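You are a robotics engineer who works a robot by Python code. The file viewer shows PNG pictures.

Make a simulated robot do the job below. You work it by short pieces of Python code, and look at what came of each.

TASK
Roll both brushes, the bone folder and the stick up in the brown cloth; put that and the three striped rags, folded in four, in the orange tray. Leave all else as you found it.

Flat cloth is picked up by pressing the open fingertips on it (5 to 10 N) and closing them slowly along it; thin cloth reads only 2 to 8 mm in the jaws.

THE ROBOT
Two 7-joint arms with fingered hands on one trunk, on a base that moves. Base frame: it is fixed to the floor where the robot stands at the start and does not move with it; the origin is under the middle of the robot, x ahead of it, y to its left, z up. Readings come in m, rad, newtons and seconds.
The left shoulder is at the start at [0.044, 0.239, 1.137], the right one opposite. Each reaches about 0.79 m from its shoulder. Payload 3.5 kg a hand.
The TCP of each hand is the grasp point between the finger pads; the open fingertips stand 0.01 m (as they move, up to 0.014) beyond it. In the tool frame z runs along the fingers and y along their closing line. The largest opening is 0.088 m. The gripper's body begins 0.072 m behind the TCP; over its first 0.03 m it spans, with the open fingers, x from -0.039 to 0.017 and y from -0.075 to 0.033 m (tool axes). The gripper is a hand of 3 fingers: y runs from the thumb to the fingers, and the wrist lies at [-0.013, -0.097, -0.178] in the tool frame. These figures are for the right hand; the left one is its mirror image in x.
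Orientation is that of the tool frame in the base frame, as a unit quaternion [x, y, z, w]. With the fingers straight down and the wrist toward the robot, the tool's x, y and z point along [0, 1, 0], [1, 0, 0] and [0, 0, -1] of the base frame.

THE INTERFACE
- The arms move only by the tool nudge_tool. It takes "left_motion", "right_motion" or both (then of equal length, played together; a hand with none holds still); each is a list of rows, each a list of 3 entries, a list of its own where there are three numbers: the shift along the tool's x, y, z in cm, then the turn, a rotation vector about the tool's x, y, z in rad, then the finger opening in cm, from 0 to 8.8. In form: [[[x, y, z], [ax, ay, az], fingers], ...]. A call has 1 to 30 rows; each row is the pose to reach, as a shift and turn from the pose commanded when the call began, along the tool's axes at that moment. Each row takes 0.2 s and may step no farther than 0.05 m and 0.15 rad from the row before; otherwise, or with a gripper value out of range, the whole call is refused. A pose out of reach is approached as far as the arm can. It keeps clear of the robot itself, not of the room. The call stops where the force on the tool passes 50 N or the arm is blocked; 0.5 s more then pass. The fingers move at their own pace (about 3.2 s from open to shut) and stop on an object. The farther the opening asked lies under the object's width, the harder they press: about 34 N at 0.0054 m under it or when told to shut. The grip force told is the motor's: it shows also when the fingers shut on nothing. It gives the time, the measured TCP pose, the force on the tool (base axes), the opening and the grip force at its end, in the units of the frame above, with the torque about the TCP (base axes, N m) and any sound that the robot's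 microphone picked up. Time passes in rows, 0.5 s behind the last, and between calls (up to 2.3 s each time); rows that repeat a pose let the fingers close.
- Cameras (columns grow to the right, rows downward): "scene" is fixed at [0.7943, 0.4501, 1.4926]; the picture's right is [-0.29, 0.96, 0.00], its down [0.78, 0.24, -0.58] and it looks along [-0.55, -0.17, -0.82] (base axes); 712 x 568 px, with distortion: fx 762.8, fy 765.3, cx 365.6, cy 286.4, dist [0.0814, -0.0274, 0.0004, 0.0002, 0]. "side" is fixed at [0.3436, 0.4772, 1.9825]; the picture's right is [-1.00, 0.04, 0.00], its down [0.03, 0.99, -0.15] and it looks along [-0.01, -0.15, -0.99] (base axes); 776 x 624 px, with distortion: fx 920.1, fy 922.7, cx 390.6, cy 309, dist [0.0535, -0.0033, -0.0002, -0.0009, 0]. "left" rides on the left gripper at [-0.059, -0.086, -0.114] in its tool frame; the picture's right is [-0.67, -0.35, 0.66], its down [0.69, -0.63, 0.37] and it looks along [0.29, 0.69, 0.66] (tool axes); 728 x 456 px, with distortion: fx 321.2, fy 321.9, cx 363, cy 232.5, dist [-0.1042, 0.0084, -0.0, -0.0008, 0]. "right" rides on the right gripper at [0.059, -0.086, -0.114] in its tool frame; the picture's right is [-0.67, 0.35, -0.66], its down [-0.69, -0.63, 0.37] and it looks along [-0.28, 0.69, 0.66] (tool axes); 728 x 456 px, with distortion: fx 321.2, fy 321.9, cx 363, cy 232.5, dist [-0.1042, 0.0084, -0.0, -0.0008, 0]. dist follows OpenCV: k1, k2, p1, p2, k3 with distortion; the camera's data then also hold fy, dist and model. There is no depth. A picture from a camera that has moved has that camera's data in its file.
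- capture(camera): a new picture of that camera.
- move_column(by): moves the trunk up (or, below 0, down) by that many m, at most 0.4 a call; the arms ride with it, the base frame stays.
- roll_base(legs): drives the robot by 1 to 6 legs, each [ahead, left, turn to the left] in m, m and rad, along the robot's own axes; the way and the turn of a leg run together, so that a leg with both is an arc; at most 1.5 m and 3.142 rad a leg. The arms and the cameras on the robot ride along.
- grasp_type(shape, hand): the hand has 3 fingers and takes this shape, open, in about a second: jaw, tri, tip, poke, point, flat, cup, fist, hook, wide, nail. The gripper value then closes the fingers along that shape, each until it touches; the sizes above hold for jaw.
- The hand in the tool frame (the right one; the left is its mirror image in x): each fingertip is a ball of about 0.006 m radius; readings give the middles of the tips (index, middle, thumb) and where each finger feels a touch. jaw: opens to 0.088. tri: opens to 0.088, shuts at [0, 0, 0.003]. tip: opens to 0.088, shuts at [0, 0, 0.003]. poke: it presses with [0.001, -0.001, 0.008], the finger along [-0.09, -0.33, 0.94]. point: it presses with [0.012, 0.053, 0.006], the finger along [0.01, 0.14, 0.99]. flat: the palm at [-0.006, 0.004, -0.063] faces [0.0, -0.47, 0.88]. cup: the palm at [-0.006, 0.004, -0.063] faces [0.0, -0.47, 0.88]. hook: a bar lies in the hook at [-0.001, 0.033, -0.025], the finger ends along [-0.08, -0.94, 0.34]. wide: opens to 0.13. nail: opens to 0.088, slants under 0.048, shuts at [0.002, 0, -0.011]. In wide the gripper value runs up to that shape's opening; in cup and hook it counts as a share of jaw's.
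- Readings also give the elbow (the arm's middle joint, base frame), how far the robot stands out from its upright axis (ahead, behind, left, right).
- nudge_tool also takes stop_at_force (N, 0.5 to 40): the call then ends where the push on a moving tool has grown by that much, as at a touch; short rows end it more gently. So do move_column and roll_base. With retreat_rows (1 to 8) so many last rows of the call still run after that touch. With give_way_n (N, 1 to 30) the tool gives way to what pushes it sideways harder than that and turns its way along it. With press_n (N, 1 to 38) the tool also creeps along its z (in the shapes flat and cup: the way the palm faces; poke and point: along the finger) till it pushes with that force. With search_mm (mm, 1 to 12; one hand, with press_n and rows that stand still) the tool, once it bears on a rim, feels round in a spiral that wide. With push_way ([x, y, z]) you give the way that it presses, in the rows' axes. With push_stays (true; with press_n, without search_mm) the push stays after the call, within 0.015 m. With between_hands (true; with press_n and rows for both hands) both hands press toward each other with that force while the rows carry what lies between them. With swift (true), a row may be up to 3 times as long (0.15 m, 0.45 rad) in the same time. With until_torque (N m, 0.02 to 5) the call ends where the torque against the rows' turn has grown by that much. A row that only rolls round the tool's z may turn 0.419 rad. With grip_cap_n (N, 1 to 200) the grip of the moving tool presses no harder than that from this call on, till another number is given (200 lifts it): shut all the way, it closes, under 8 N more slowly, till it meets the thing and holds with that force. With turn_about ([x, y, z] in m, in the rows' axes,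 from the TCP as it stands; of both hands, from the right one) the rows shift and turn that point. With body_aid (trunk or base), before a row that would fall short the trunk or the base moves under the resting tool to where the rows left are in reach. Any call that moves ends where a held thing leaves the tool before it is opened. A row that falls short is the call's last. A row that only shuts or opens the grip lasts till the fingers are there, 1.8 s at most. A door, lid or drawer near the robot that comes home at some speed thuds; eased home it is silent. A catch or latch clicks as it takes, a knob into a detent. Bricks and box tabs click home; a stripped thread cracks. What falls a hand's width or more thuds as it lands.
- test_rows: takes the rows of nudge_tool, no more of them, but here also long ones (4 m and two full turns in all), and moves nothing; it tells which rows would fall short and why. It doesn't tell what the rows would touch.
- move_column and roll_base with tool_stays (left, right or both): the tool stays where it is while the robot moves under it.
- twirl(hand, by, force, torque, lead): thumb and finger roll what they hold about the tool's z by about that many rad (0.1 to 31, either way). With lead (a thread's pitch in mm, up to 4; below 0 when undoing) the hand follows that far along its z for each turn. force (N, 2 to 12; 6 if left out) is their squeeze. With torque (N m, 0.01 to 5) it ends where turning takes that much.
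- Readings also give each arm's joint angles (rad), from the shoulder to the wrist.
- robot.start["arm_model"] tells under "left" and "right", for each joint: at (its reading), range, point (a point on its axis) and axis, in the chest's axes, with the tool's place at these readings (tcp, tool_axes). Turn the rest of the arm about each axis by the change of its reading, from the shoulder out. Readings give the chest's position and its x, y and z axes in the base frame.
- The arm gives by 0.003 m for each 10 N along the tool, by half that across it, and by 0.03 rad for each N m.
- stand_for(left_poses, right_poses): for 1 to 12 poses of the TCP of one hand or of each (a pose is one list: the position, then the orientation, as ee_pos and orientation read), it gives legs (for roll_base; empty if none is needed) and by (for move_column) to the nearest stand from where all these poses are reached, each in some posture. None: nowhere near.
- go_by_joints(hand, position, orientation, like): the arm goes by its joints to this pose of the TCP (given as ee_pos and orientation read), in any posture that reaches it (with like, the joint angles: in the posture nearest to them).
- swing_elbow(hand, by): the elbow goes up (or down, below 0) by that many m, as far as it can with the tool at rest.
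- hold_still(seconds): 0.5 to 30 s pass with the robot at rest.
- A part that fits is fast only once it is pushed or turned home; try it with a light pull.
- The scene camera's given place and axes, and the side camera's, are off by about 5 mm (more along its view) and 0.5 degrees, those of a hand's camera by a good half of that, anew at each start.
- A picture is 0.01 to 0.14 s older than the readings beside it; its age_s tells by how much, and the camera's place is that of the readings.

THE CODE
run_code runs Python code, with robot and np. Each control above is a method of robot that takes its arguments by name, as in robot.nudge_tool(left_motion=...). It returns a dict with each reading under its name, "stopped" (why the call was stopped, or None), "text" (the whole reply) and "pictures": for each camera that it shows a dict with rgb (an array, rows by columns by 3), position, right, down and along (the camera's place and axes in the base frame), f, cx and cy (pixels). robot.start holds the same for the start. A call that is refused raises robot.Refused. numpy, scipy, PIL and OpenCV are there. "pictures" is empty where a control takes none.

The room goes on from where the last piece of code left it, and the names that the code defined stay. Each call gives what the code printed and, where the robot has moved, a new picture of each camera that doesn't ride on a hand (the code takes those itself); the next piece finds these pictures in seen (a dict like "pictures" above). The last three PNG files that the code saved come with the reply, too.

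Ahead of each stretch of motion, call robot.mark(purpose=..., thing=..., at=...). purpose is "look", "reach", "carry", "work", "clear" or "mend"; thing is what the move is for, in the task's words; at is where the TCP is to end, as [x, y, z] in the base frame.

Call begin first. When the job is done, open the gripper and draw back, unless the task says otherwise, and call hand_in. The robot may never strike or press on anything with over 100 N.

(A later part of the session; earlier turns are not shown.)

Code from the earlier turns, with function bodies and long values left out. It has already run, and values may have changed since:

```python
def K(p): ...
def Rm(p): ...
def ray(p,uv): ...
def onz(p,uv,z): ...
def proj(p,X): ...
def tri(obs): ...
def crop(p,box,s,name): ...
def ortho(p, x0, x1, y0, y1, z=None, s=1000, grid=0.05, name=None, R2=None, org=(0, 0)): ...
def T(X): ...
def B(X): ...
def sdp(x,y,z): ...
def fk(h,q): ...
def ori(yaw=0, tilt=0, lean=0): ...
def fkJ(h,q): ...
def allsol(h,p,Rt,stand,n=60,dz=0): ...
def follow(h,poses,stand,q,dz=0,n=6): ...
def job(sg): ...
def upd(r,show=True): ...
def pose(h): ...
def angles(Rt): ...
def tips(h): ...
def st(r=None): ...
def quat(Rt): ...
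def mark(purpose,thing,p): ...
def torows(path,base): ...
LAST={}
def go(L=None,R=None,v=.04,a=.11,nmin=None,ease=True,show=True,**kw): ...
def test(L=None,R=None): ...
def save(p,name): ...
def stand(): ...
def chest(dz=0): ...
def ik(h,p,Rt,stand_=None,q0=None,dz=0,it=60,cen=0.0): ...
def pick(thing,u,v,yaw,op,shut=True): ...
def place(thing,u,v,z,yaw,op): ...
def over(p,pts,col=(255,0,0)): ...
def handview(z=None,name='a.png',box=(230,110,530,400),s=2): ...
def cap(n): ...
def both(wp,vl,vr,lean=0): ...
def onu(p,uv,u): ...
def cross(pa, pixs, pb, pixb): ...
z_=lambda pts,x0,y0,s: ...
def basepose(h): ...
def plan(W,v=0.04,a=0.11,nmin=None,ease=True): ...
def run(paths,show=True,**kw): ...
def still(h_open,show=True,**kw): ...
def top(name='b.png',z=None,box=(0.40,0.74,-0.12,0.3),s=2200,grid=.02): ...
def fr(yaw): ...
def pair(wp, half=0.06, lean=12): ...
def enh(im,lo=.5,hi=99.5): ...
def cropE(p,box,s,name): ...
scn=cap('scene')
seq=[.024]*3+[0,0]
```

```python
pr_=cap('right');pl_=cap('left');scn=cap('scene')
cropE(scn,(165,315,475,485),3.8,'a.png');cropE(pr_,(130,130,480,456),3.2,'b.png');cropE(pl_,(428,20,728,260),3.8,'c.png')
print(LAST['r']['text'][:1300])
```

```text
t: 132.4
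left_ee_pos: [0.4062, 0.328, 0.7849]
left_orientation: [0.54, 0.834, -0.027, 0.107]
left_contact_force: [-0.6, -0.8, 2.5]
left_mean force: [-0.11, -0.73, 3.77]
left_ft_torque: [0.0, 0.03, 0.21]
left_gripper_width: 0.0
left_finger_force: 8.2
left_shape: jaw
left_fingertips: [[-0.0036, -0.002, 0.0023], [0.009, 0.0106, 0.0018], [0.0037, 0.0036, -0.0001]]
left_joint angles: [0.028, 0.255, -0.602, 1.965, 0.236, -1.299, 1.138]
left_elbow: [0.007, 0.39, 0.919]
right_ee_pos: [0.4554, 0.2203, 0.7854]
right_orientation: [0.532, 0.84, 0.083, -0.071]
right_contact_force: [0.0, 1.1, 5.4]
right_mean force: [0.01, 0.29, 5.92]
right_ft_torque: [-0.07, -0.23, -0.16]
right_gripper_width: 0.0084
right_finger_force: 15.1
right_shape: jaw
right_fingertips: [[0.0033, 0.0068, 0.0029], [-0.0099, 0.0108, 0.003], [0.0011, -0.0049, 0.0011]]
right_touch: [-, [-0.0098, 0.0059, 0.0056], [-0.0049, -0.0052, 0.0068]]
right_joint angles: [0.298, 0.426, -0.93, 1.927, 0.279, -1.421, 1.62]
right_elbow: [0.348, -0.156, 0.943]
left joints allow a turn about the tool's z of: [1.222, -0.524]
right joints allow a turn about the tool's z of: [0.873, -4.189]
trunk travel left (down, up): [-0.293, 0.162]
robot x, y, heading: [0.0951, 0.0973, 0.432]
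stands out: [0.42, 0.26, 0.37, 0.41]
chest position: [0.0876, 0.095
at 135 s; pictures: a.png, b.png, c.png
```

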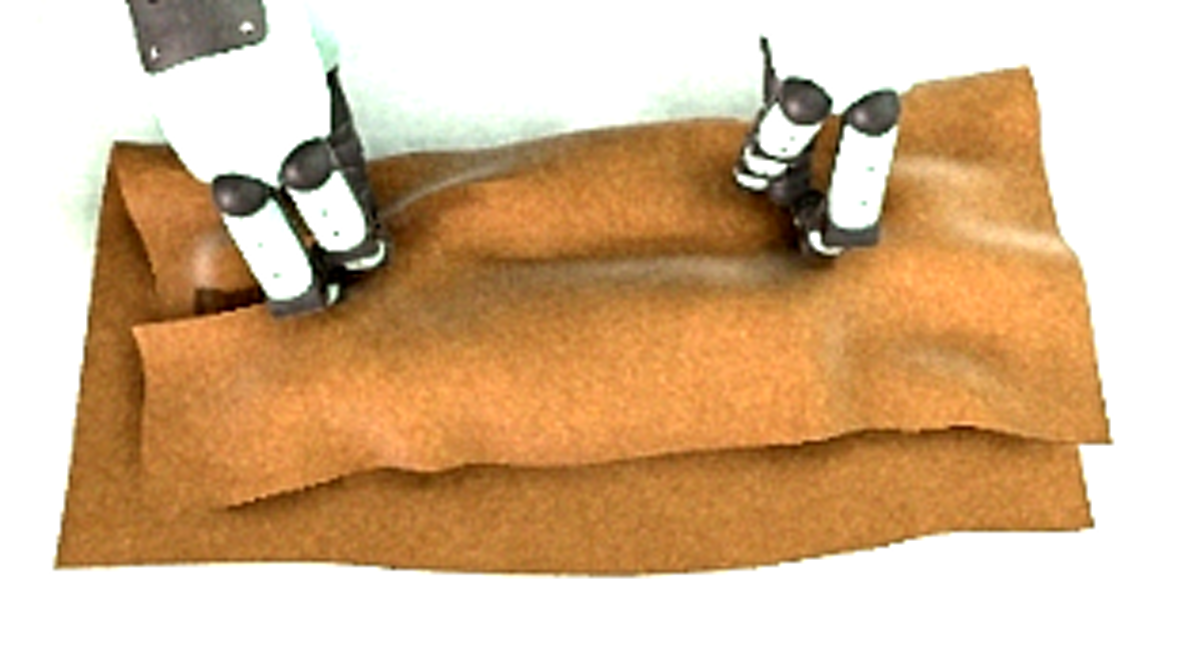

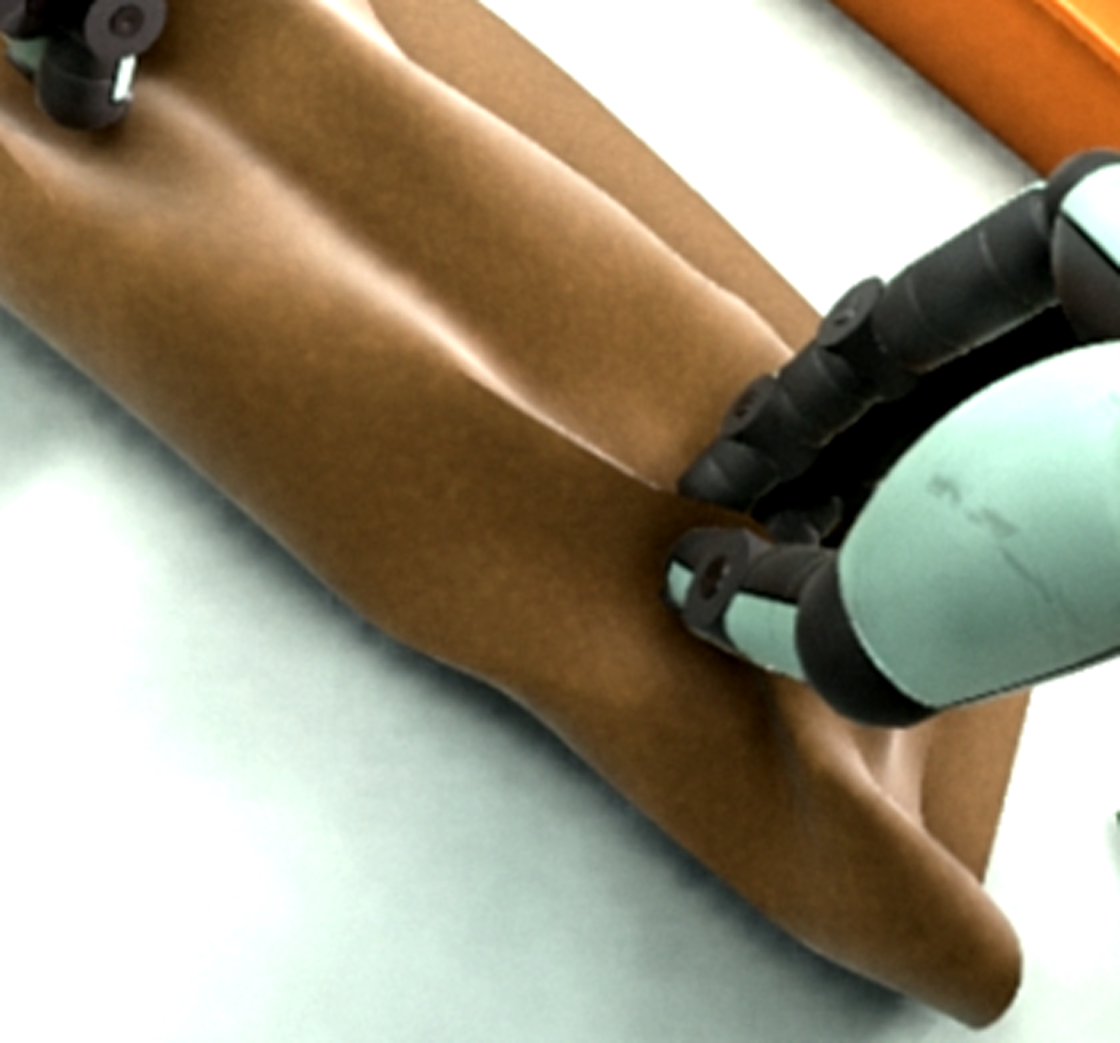

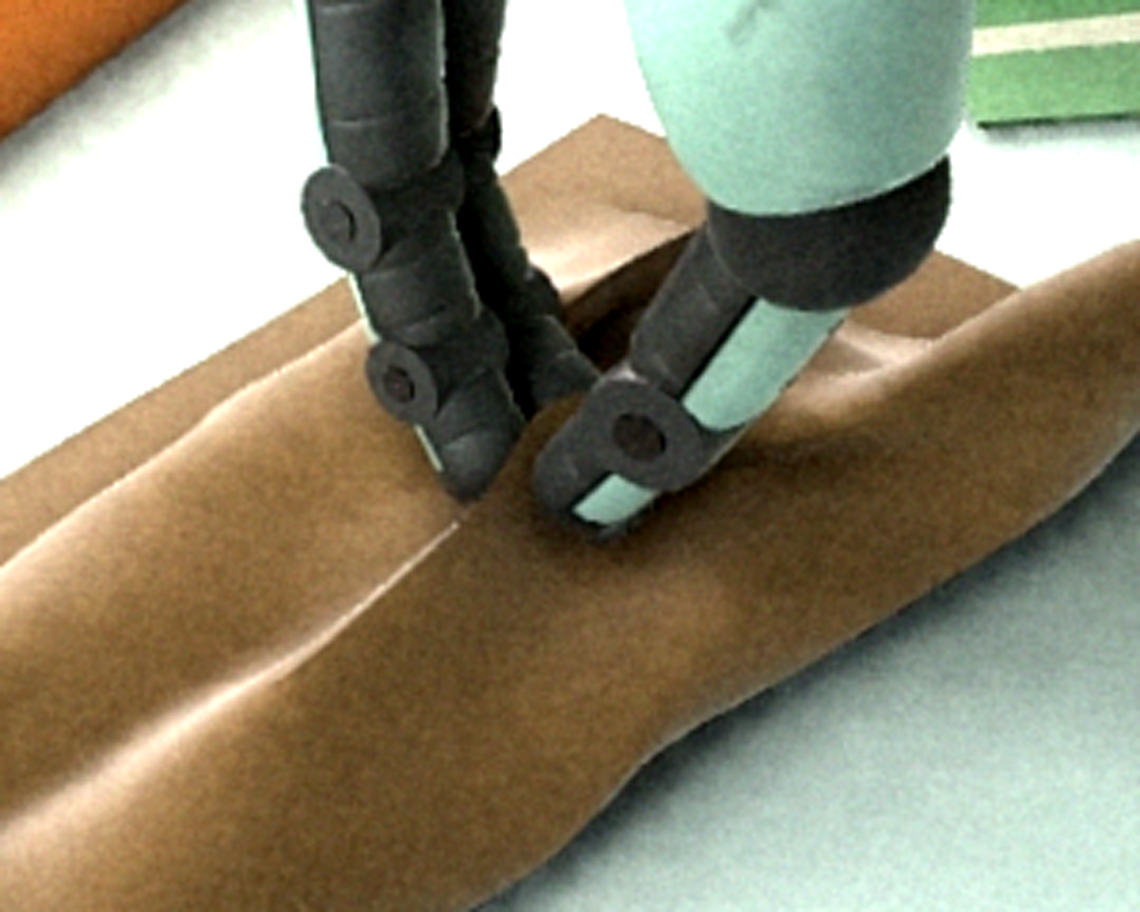

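```python
mark('mend','brown cloth',[.487,.011,.793])
go(L=[([.507,.128,.80],ori(0,4,12),.05),([.52,.128,.808],ori(0,3,12),.088)],R=[([.502,.009,.792],ori(0,4,-12),0),([.485,.009,.792],ori(0,4,-12),0)],nmin=[3,6])
pr_=cap('right');pl_=cap('left');scn=cap('scene')
cropE(scn,(165,315,475,485),3.8,'a.png');handview(z=.776,name='c.png',box=(230,60,630,440),s=1.5);top();
```

```text
t 137.5 stopped: None []
  l [0.5198 0.1277 0.8071] [ 0.3  3.4 11.9] w 0.0815 g 0.1 F [ 0.  -0.9  0.7] q [ 0.07  0.22 -0.56  2.    0.31 -1.4   1.13]
  r [0.4848 0.0089 0.7899] [ -0.    4.  -11.9] w 0.0049 g 7.1 F [1.1 1.6 0.5] q [ 0.24  0.43 -0.94  2.    0.24 -1.46  1.63]
at 142 s; pictures: scene, side, a.png, c.png, b.png
```

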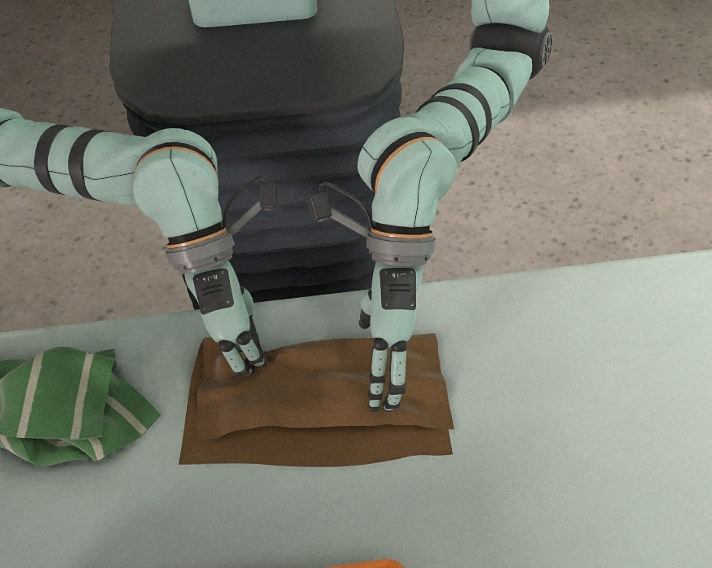

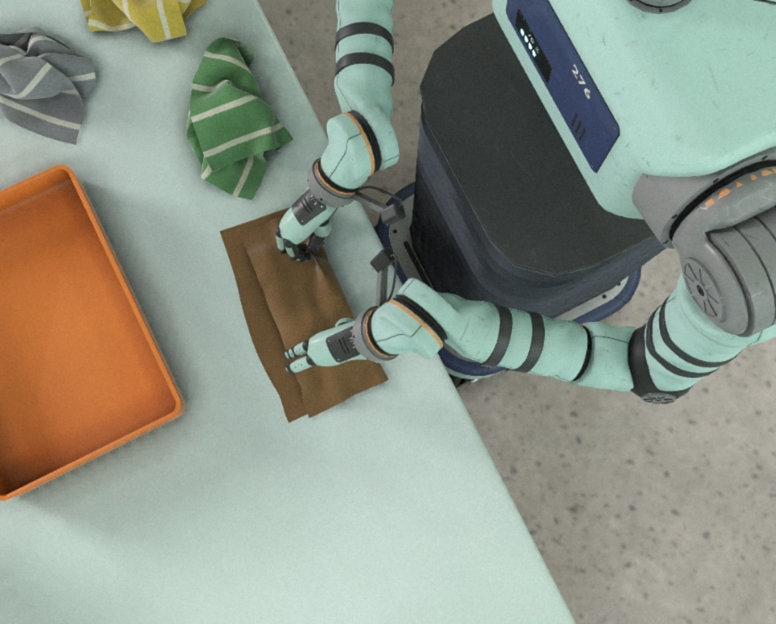

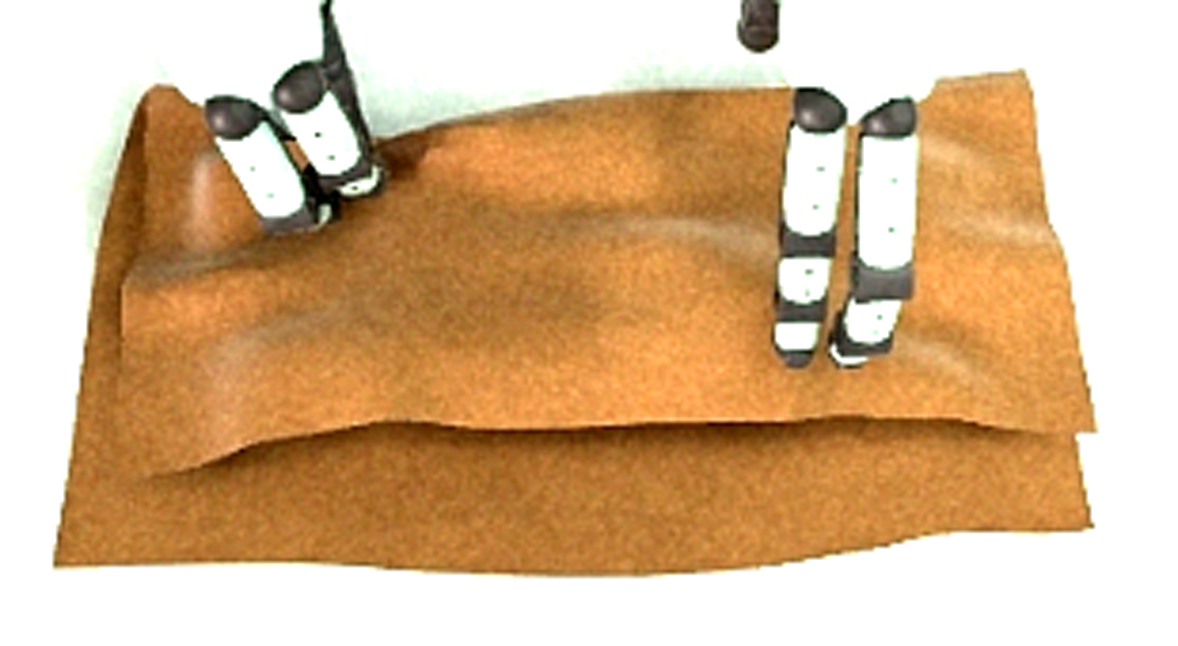

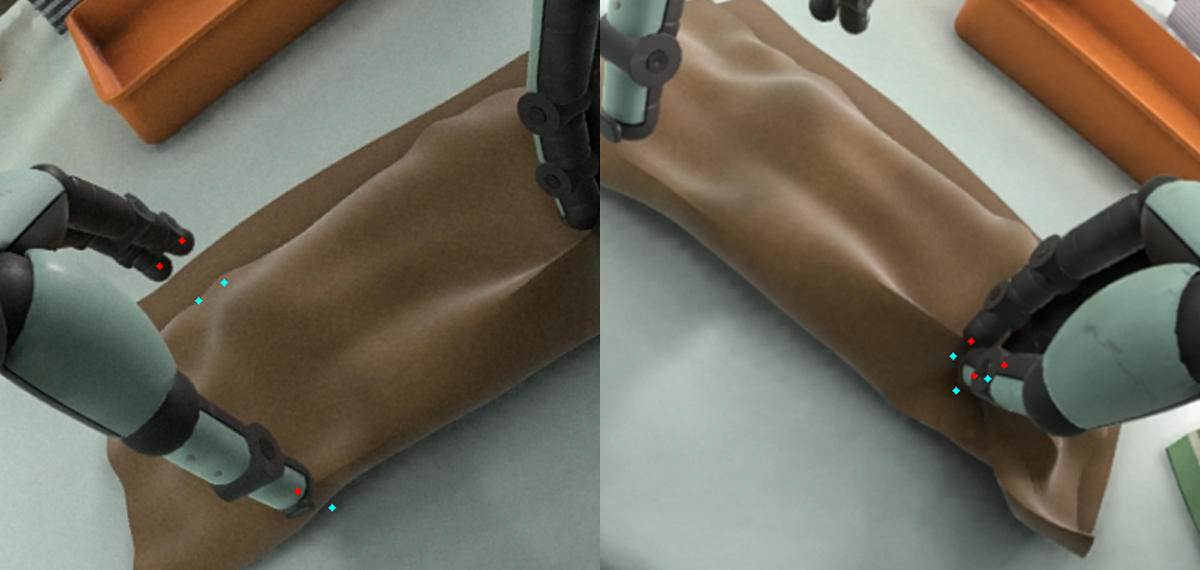

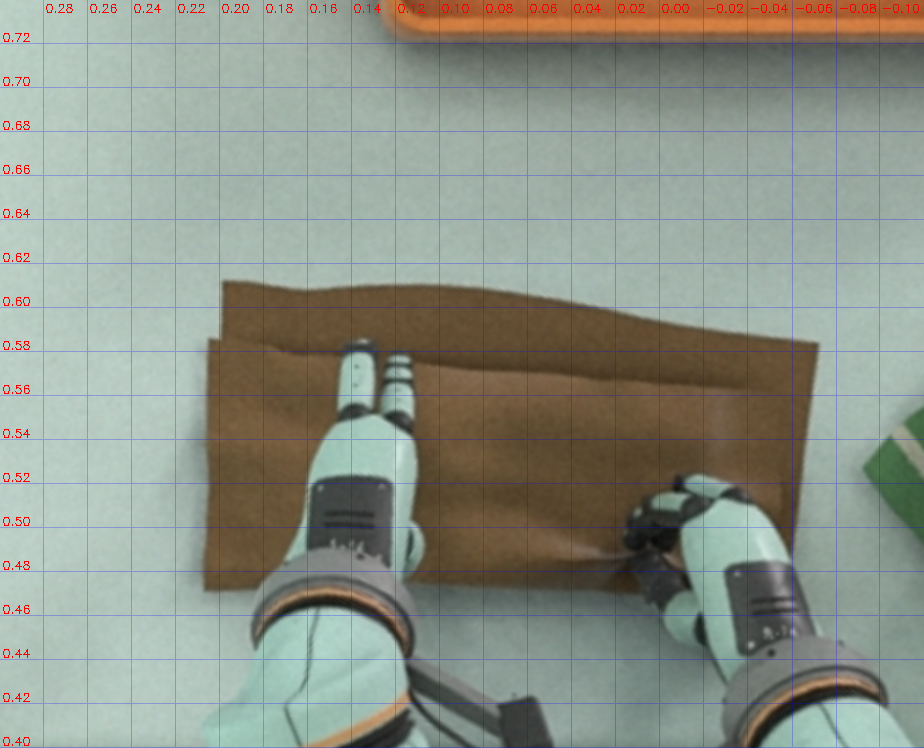

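```python
print([onu(scn,q,u) for q,u in zip(z_([(300,435),(400,420),(560,428),(850,415)],165,315,3.8),(.565,.567,.571,.579))])
go(R=[([.465,.011,.789],ori(0,4,-12),0)],nmin=5)
pr_=cap('right');pl_=cap('left');scn=cap('scene')
cropE(scn,(165,305,475,485),3.8,'a.png');handview(z=.776,name='c.png',box=(230,60,630,440),s=1.5);top();
```

```text
[array([ 0.565 , -0.0013,  0.775 ]), array([0.567 , 0.0257, 0.7803]), array([0.571 , 0.0675, 0.7714]), array([0.579 , 0.1451, 0.7736])]
t 145.7 stopped: None []
  l [0.5196 0.1279 0.8075] [ 0.3  2.9 11.9] w 0.0815 g 0.0 F [ 0.5 -1.   1. ] q [ 0.07  0.22 -0.55  2.    0.32 -1.42  1.13]
  r [0.4653 0.0112 0.7885] [ -0.    4.  -11.9] w 0.0032 g 6.6 F [-0.7 -0.3  1.6] q [ 0.2   0.42 -0.96  2.03  0.2  -1.48  1.64]
at 150 s; pictures: scene, side, a.png, c.png, b.png
```

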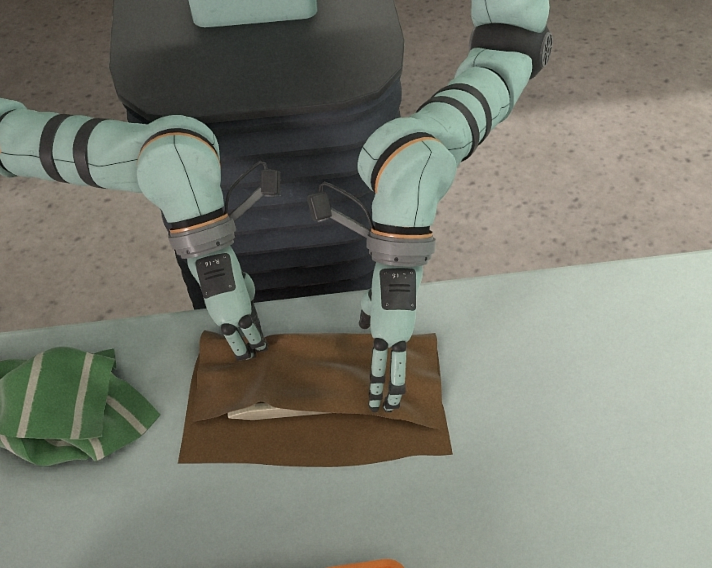

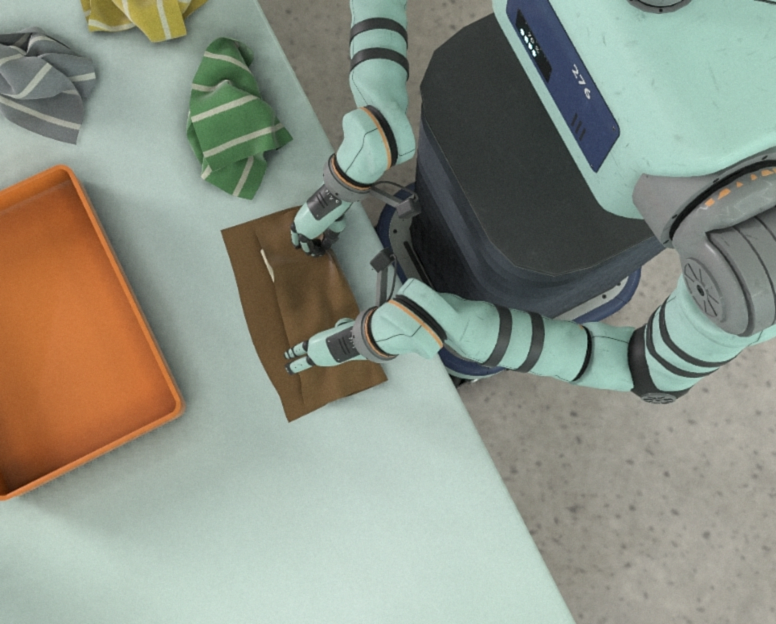

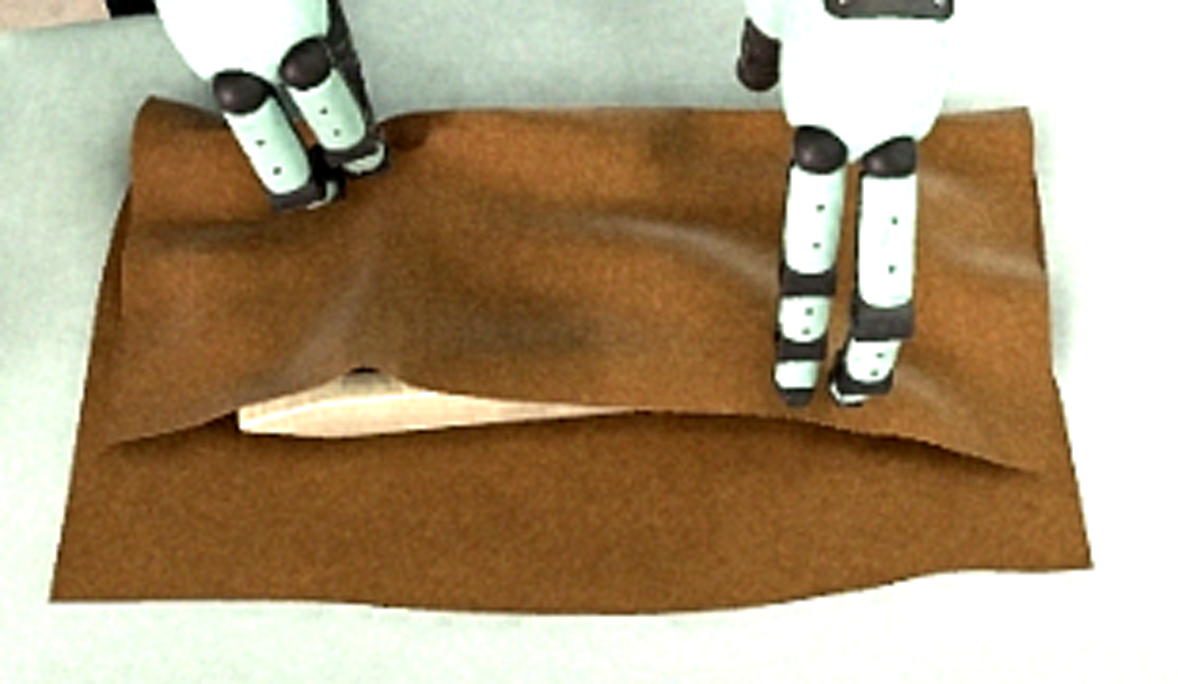

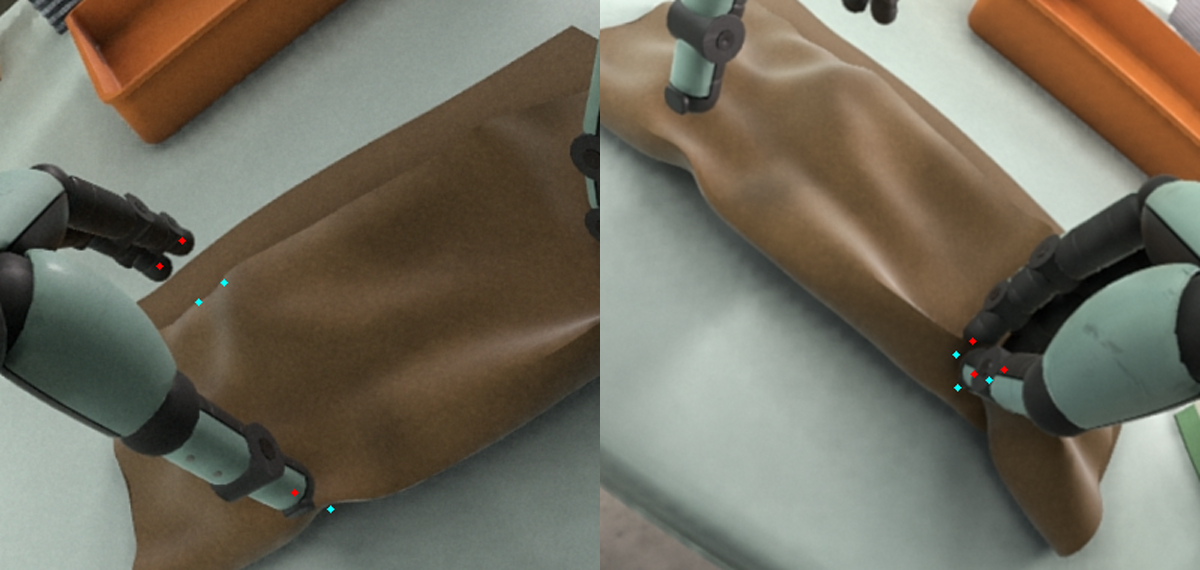

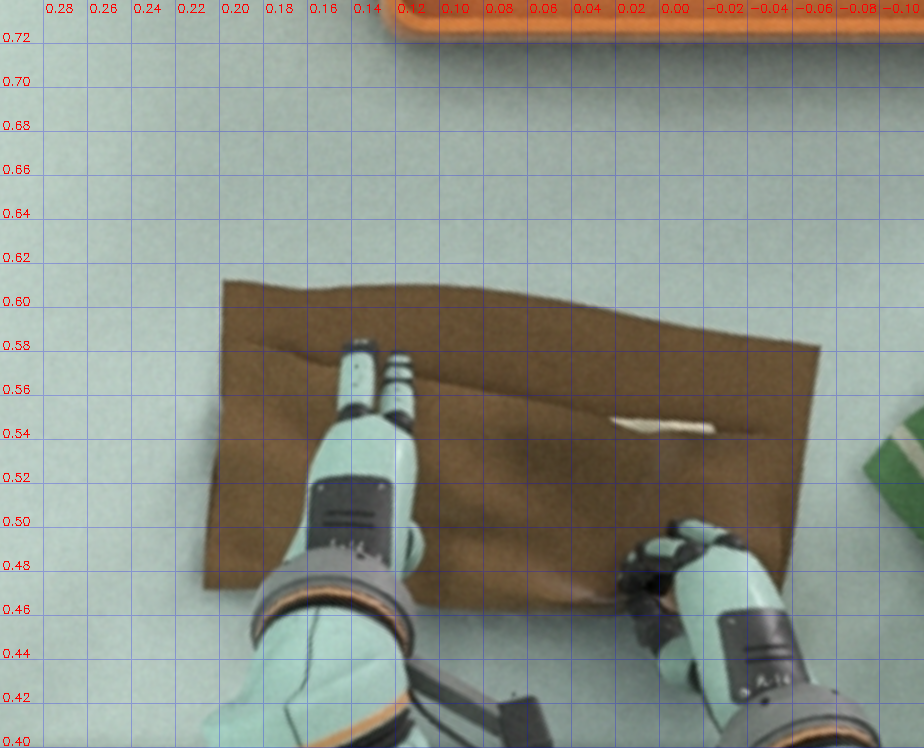

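```python
sdn=cap('side')
print([onu(scn,q,u) for q,u in zip(z_([(240,430),(330,437),(480,424),(620,412),(360,370),(640,410),(800,418)],165,305,3.8),(.547,.549,.551,.553,.545,.562,.572))])
print([T(onz(scn,q,.7625)) for q in z_([(240,430),(330,437),(480,424),(620,412)],165,305,3.8)])
crop(scn,(205,385,355,440),7,'a.png');crop(sdn,(240,225,320,325),9,'b.png')
```

```text
[array([ 0.547 , -0.0175,  0.7685]), array([0.549 , 0.0058, 0.7614]), array([0.551 , 0.0468, 0.7616]), array([0.553 , 0.0853, 0.7621]), array([0.545 , 0.0174, 0.7904]), array([0.562 , 0.0904, 0.7802]), array([0.572 , 0.1324, 0.784 ])]
[array([ 0.544 , -0.0183,  0.7625]), array([0.5496, 0.0059, 0.7625]), array([0.5514, 0.0468, 0.7625]), array([0.5532, 0.0853, 0.7625])]
at 152 s; pictures: a.png, b.png
```

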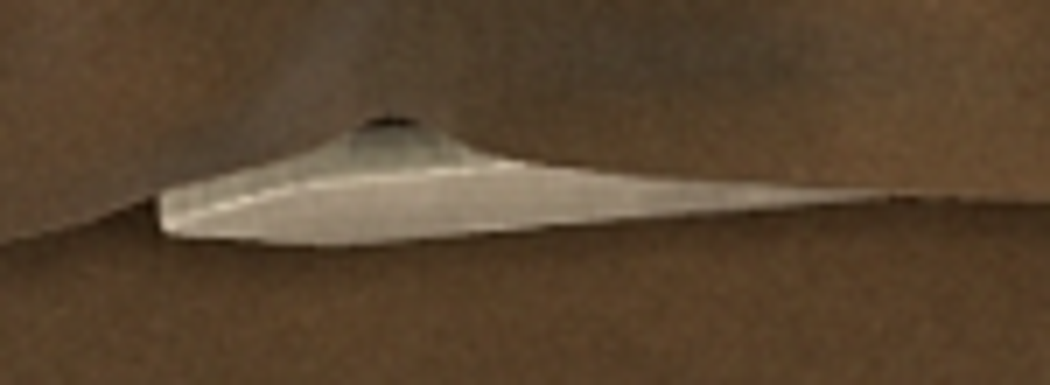

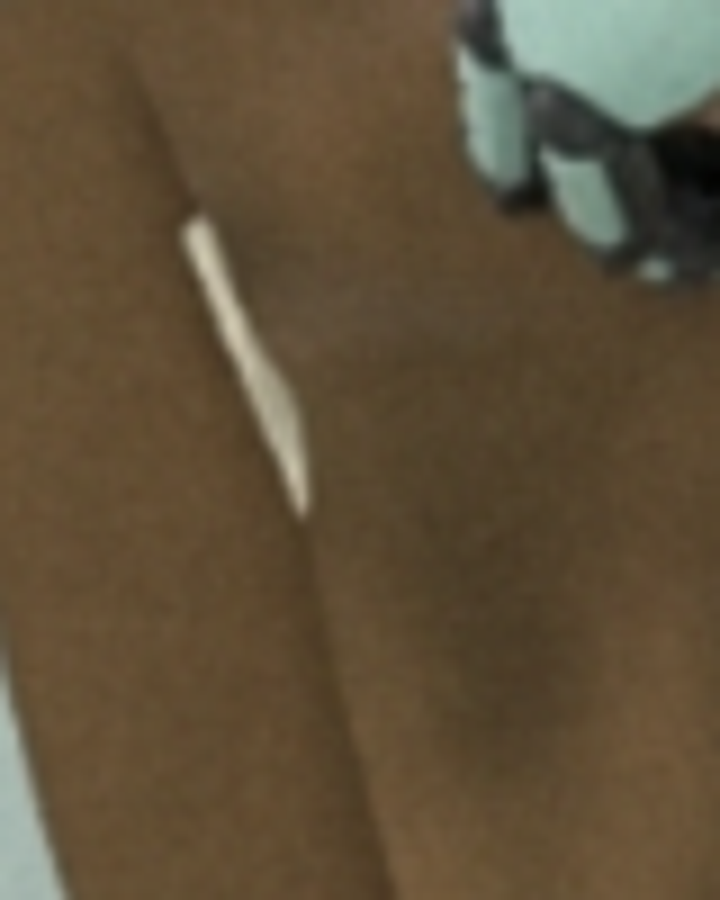

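```python
mark('mend','brown cloth',[.488,.009,.793])
go(R=[([.476,.010,.794],ori(0,4,-12),0),([.489,.009,.793],ori(0,4,-12),0)],nmin=[2,3],show=False)
mark('reach','brown cloth',[.5175,.008,.806])
go(L=[([.52,.128,.807],ori(0,2,12),.082),([.521,.128,.806],ori(0,1,12),.076),([.521,.128,.806],None,.076)],R=[([.489,.009,.796],ori(0,4,-12),.02),([.495,.008,.812],ori(0,2,-12),.06),([.5175,.008,.806],ori(0,1,-12),.076)],nmin=[4,4,5])
pr_=cap('right');pl_=cap('left');scn=cap('scene')
cropE(scn,(165,305,475,485),3.8,'a.png');handview(z=.776,name='c.png',box=(230,60,630,440),s=1.5);top();print(tips('left'),tips('right'))
```

```text
t 158.1 stopped: None []
  l [0.5213 0.1281 0.8053] [-0.2  1.2 12.2] w 0.0763 g 0.0 F [-0.8 -0.1  1.1] q [ 0.09  0.22 -0.54  1.98  0.37 -1.44  1.12]
  r [0.5175 0.0074 0.8055] [ -0.    1.1 -11.7] w 0.0759 g 0.1 F [-0.4 -0.  -0.2] q [ 0.33  0.41 -0.86  1.95  0.42 -1.52  1.58]
[[0.5653 0.1219 0.8038]
 [0.5654 0.1367 0.801 ]
 [0.4775 0.1284 0.8013]] [[ 0.5605  0.0129  0.8031]
 [ 0.5618 -0.0006  0.8005]
 [ 0.4723  0.0075  0.8027]]
at 158 s; pictures: scene, side, a.png, c.png, b.png
```

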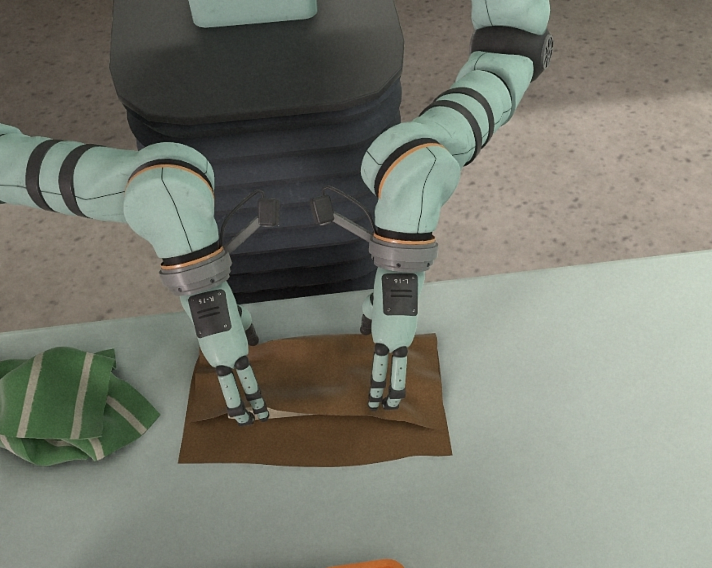

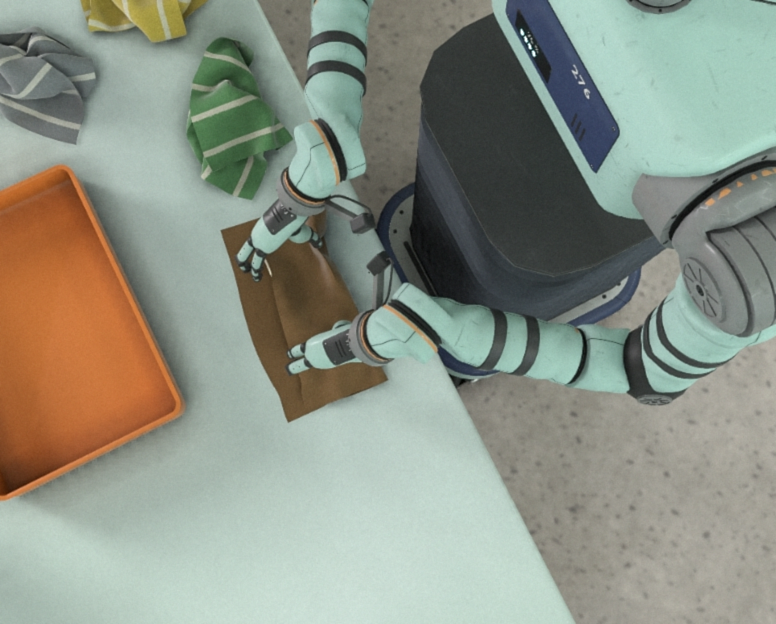

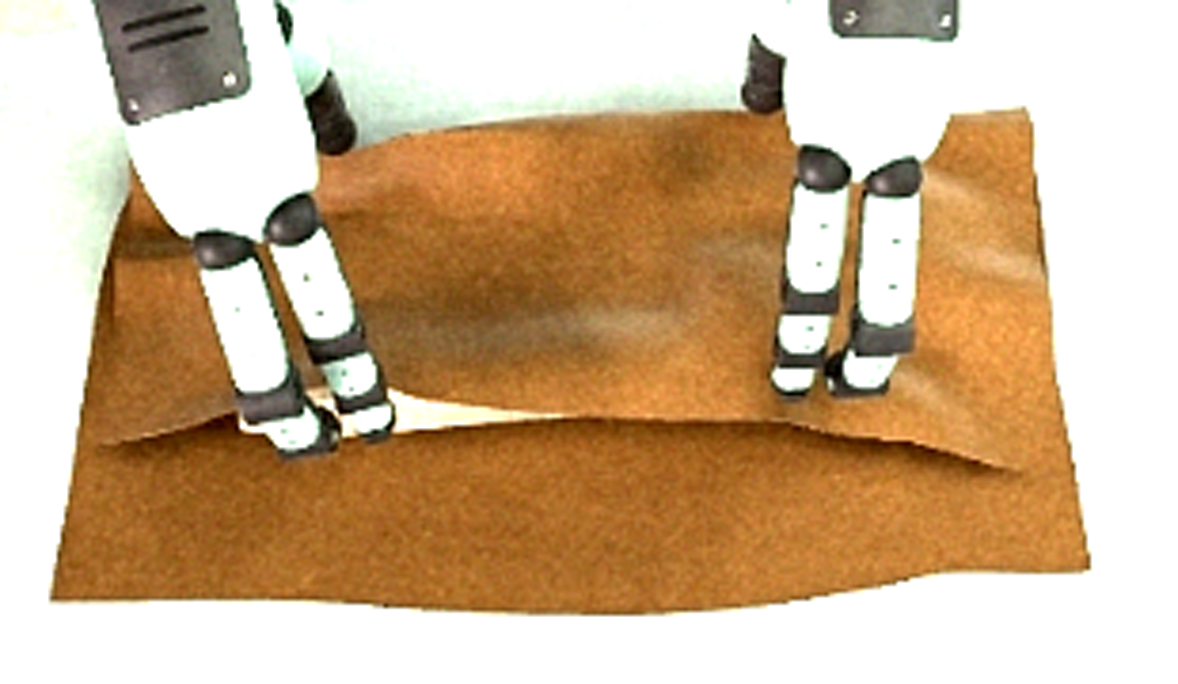

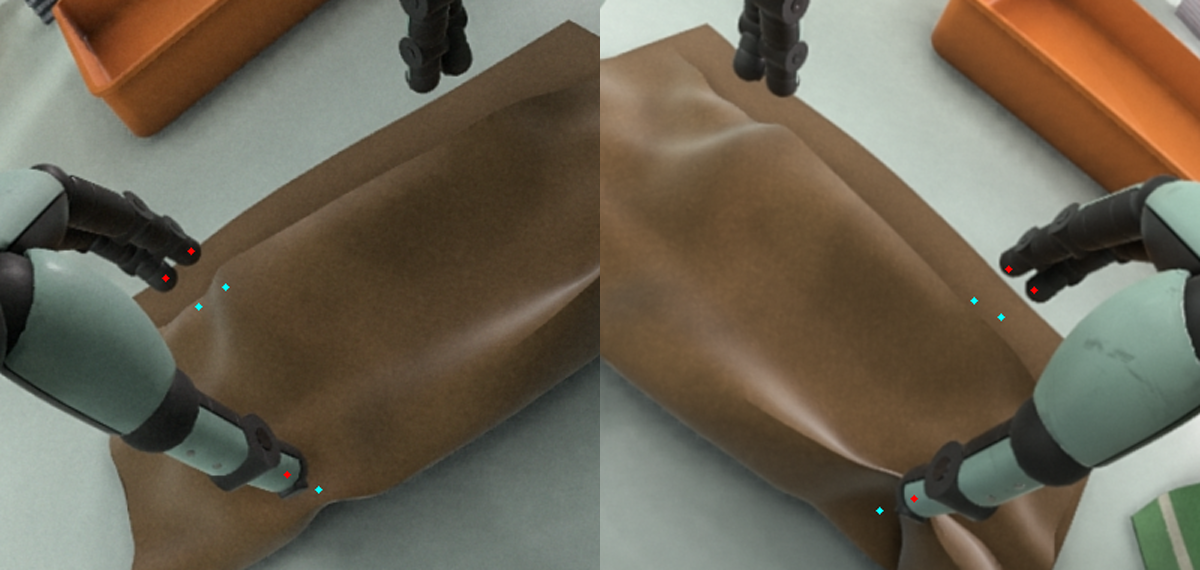

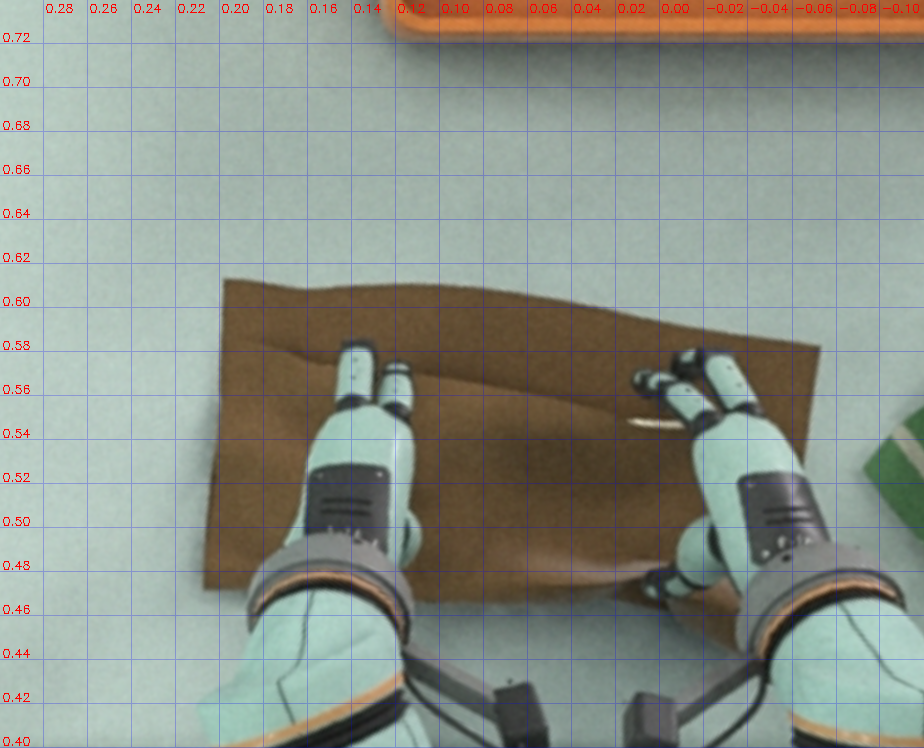

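```python
cropE(pr_,(130,170,500,456),3,'a.png');save(pl_,'b.png');crop(cap('side'),(240,190,400,330),6,'c.png')
```

```text
at 158 s; pictures: a.png, b.png, c.png
```

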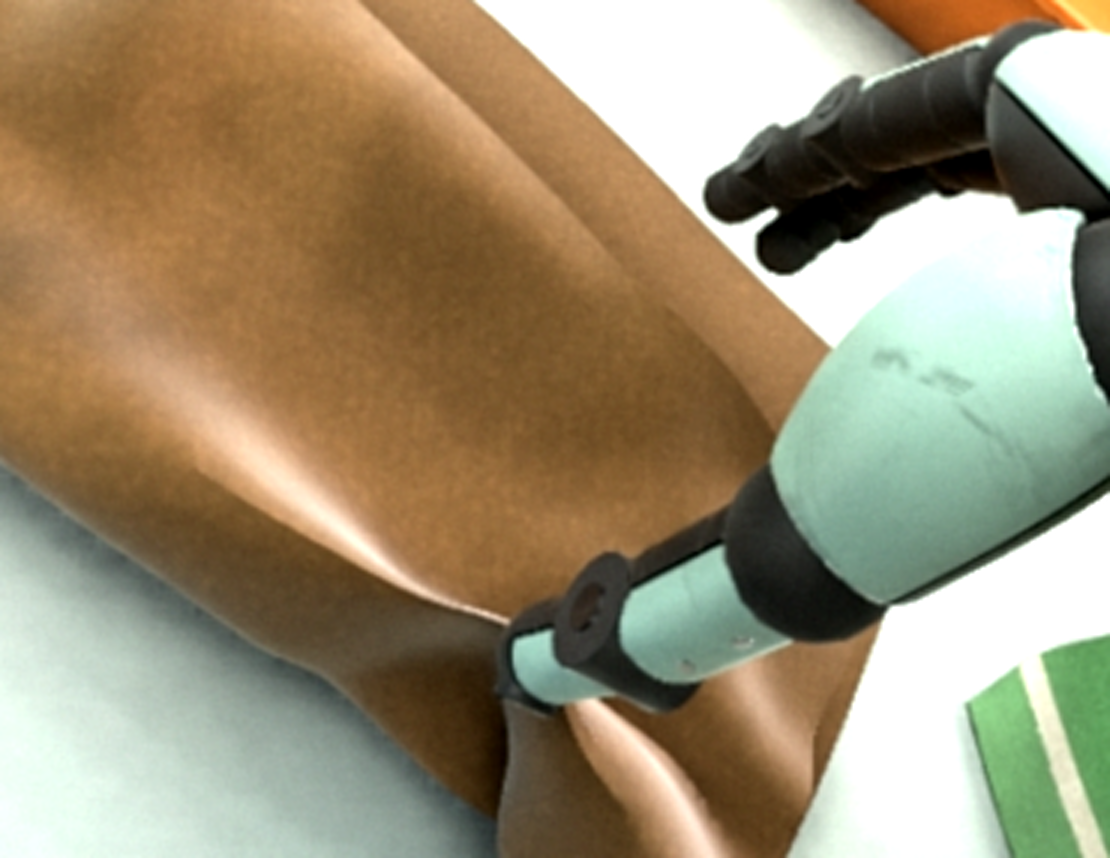

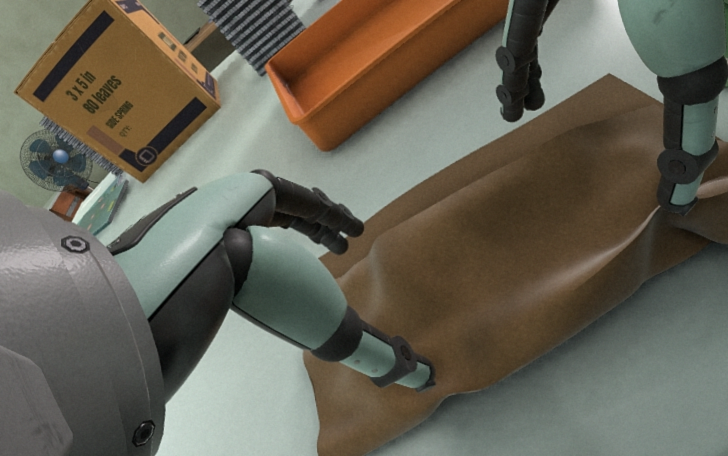

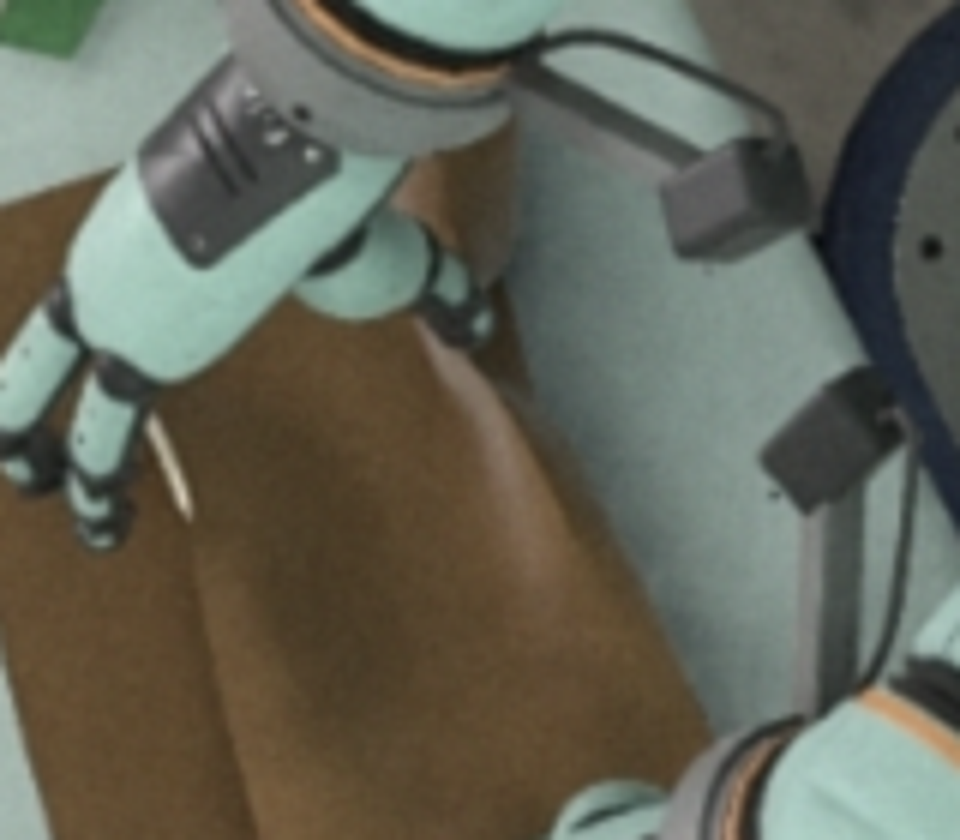

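```python
mark('work','brown cloth',[.521,.128,.7745])
go(L=[([.522,.128,.7755],ori(0,1,12),.076)],R=[([.518,.009,.7755],ori(0,1,-12),.076)],v=.007)
print(tips('left'),tips('right'))
go(L=[([.524,.128,.775],ori(0,1.5,12),.03)],R=[([.520,.009,.775],ori(0,1.5,-12),.03)],nmin=7,ease=False,grip_cap_n=7)
pr_=cap('right');pl_=cap('left');scn=cap('scene')
cropE(scn,(165,305,475,485),3.8,'a.png');handview(z=.776,name='c.png',box=(230,60,630,440),s=1.5);top();print(tips('left'),tips('right'))
```

```text
t 159.6 stopped: None []
  l [0.5215 0.1282 0.7757] [ 0.4  0.9 12.2] w 0.0763 g 0.0 F [-0.4 -0.4  1.9] q [ 0.08  0.22 -0.56  1.89  0.3  -1.32  1.11]
  r [0.5178 0.0092 0.7759] [ -0.    1.1 -12.1] w 0.0759 g 0.0 F [-1.1 -0.6  1.7] q [ 0.32  0.4  -0.9   1.86  0.34 -1.4   1.58]
[[0.5655 0.1225 0.774 ]
 [0.5655 0.1372 0.7713]
 [0.4776 0.1281 0.7719]] [[0.5608 0.0148 0.7735]
 [0.5621 0.0013 0.7708]
 [0.4726 0.0093 0.7731]]
t 161.5 stopped: None [('left_touch', [[-0.0052, 0.0258, 0.0035], None, [-0.0011, -0.0281, 0.0034]]), ('right_touch', [[0.0054, 0.0305, 0.0036], [-0.0106, 0.031, 0.0033], [-0.001, -0.0322, 0.0026]])]
  l [0.5243 0.1277 0.7752] [-0.1  1.4 11.8] w 0.05 g 6.9 F [-0.8 -0.1  2.6] q [ 0.09  0.22 -0.56  1.88  0.3  -1.32  1.11]
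  r [0.5196 0.0092 0.7753] [ -0.    1.4 -12.2] w 0.0588 g 7.3 F [-3.1 -1.   2.8] q [ 0.33  0.4  -0.9   1.85  0.33 -1.39  1.57]
[[0.5556 0.1221 0.7734]
 [0.5502 0.1367 0.7706]
 [0.4905 0.1253 0.7718]] [[ 0.554   0.0138  0.7742]
 [ 0.5545 -0.0003  0.7716]
 [ 0.4823  0.01    0.7721]]
at 166 s; pictures: scene, side, a.png, c.png, b.png
```

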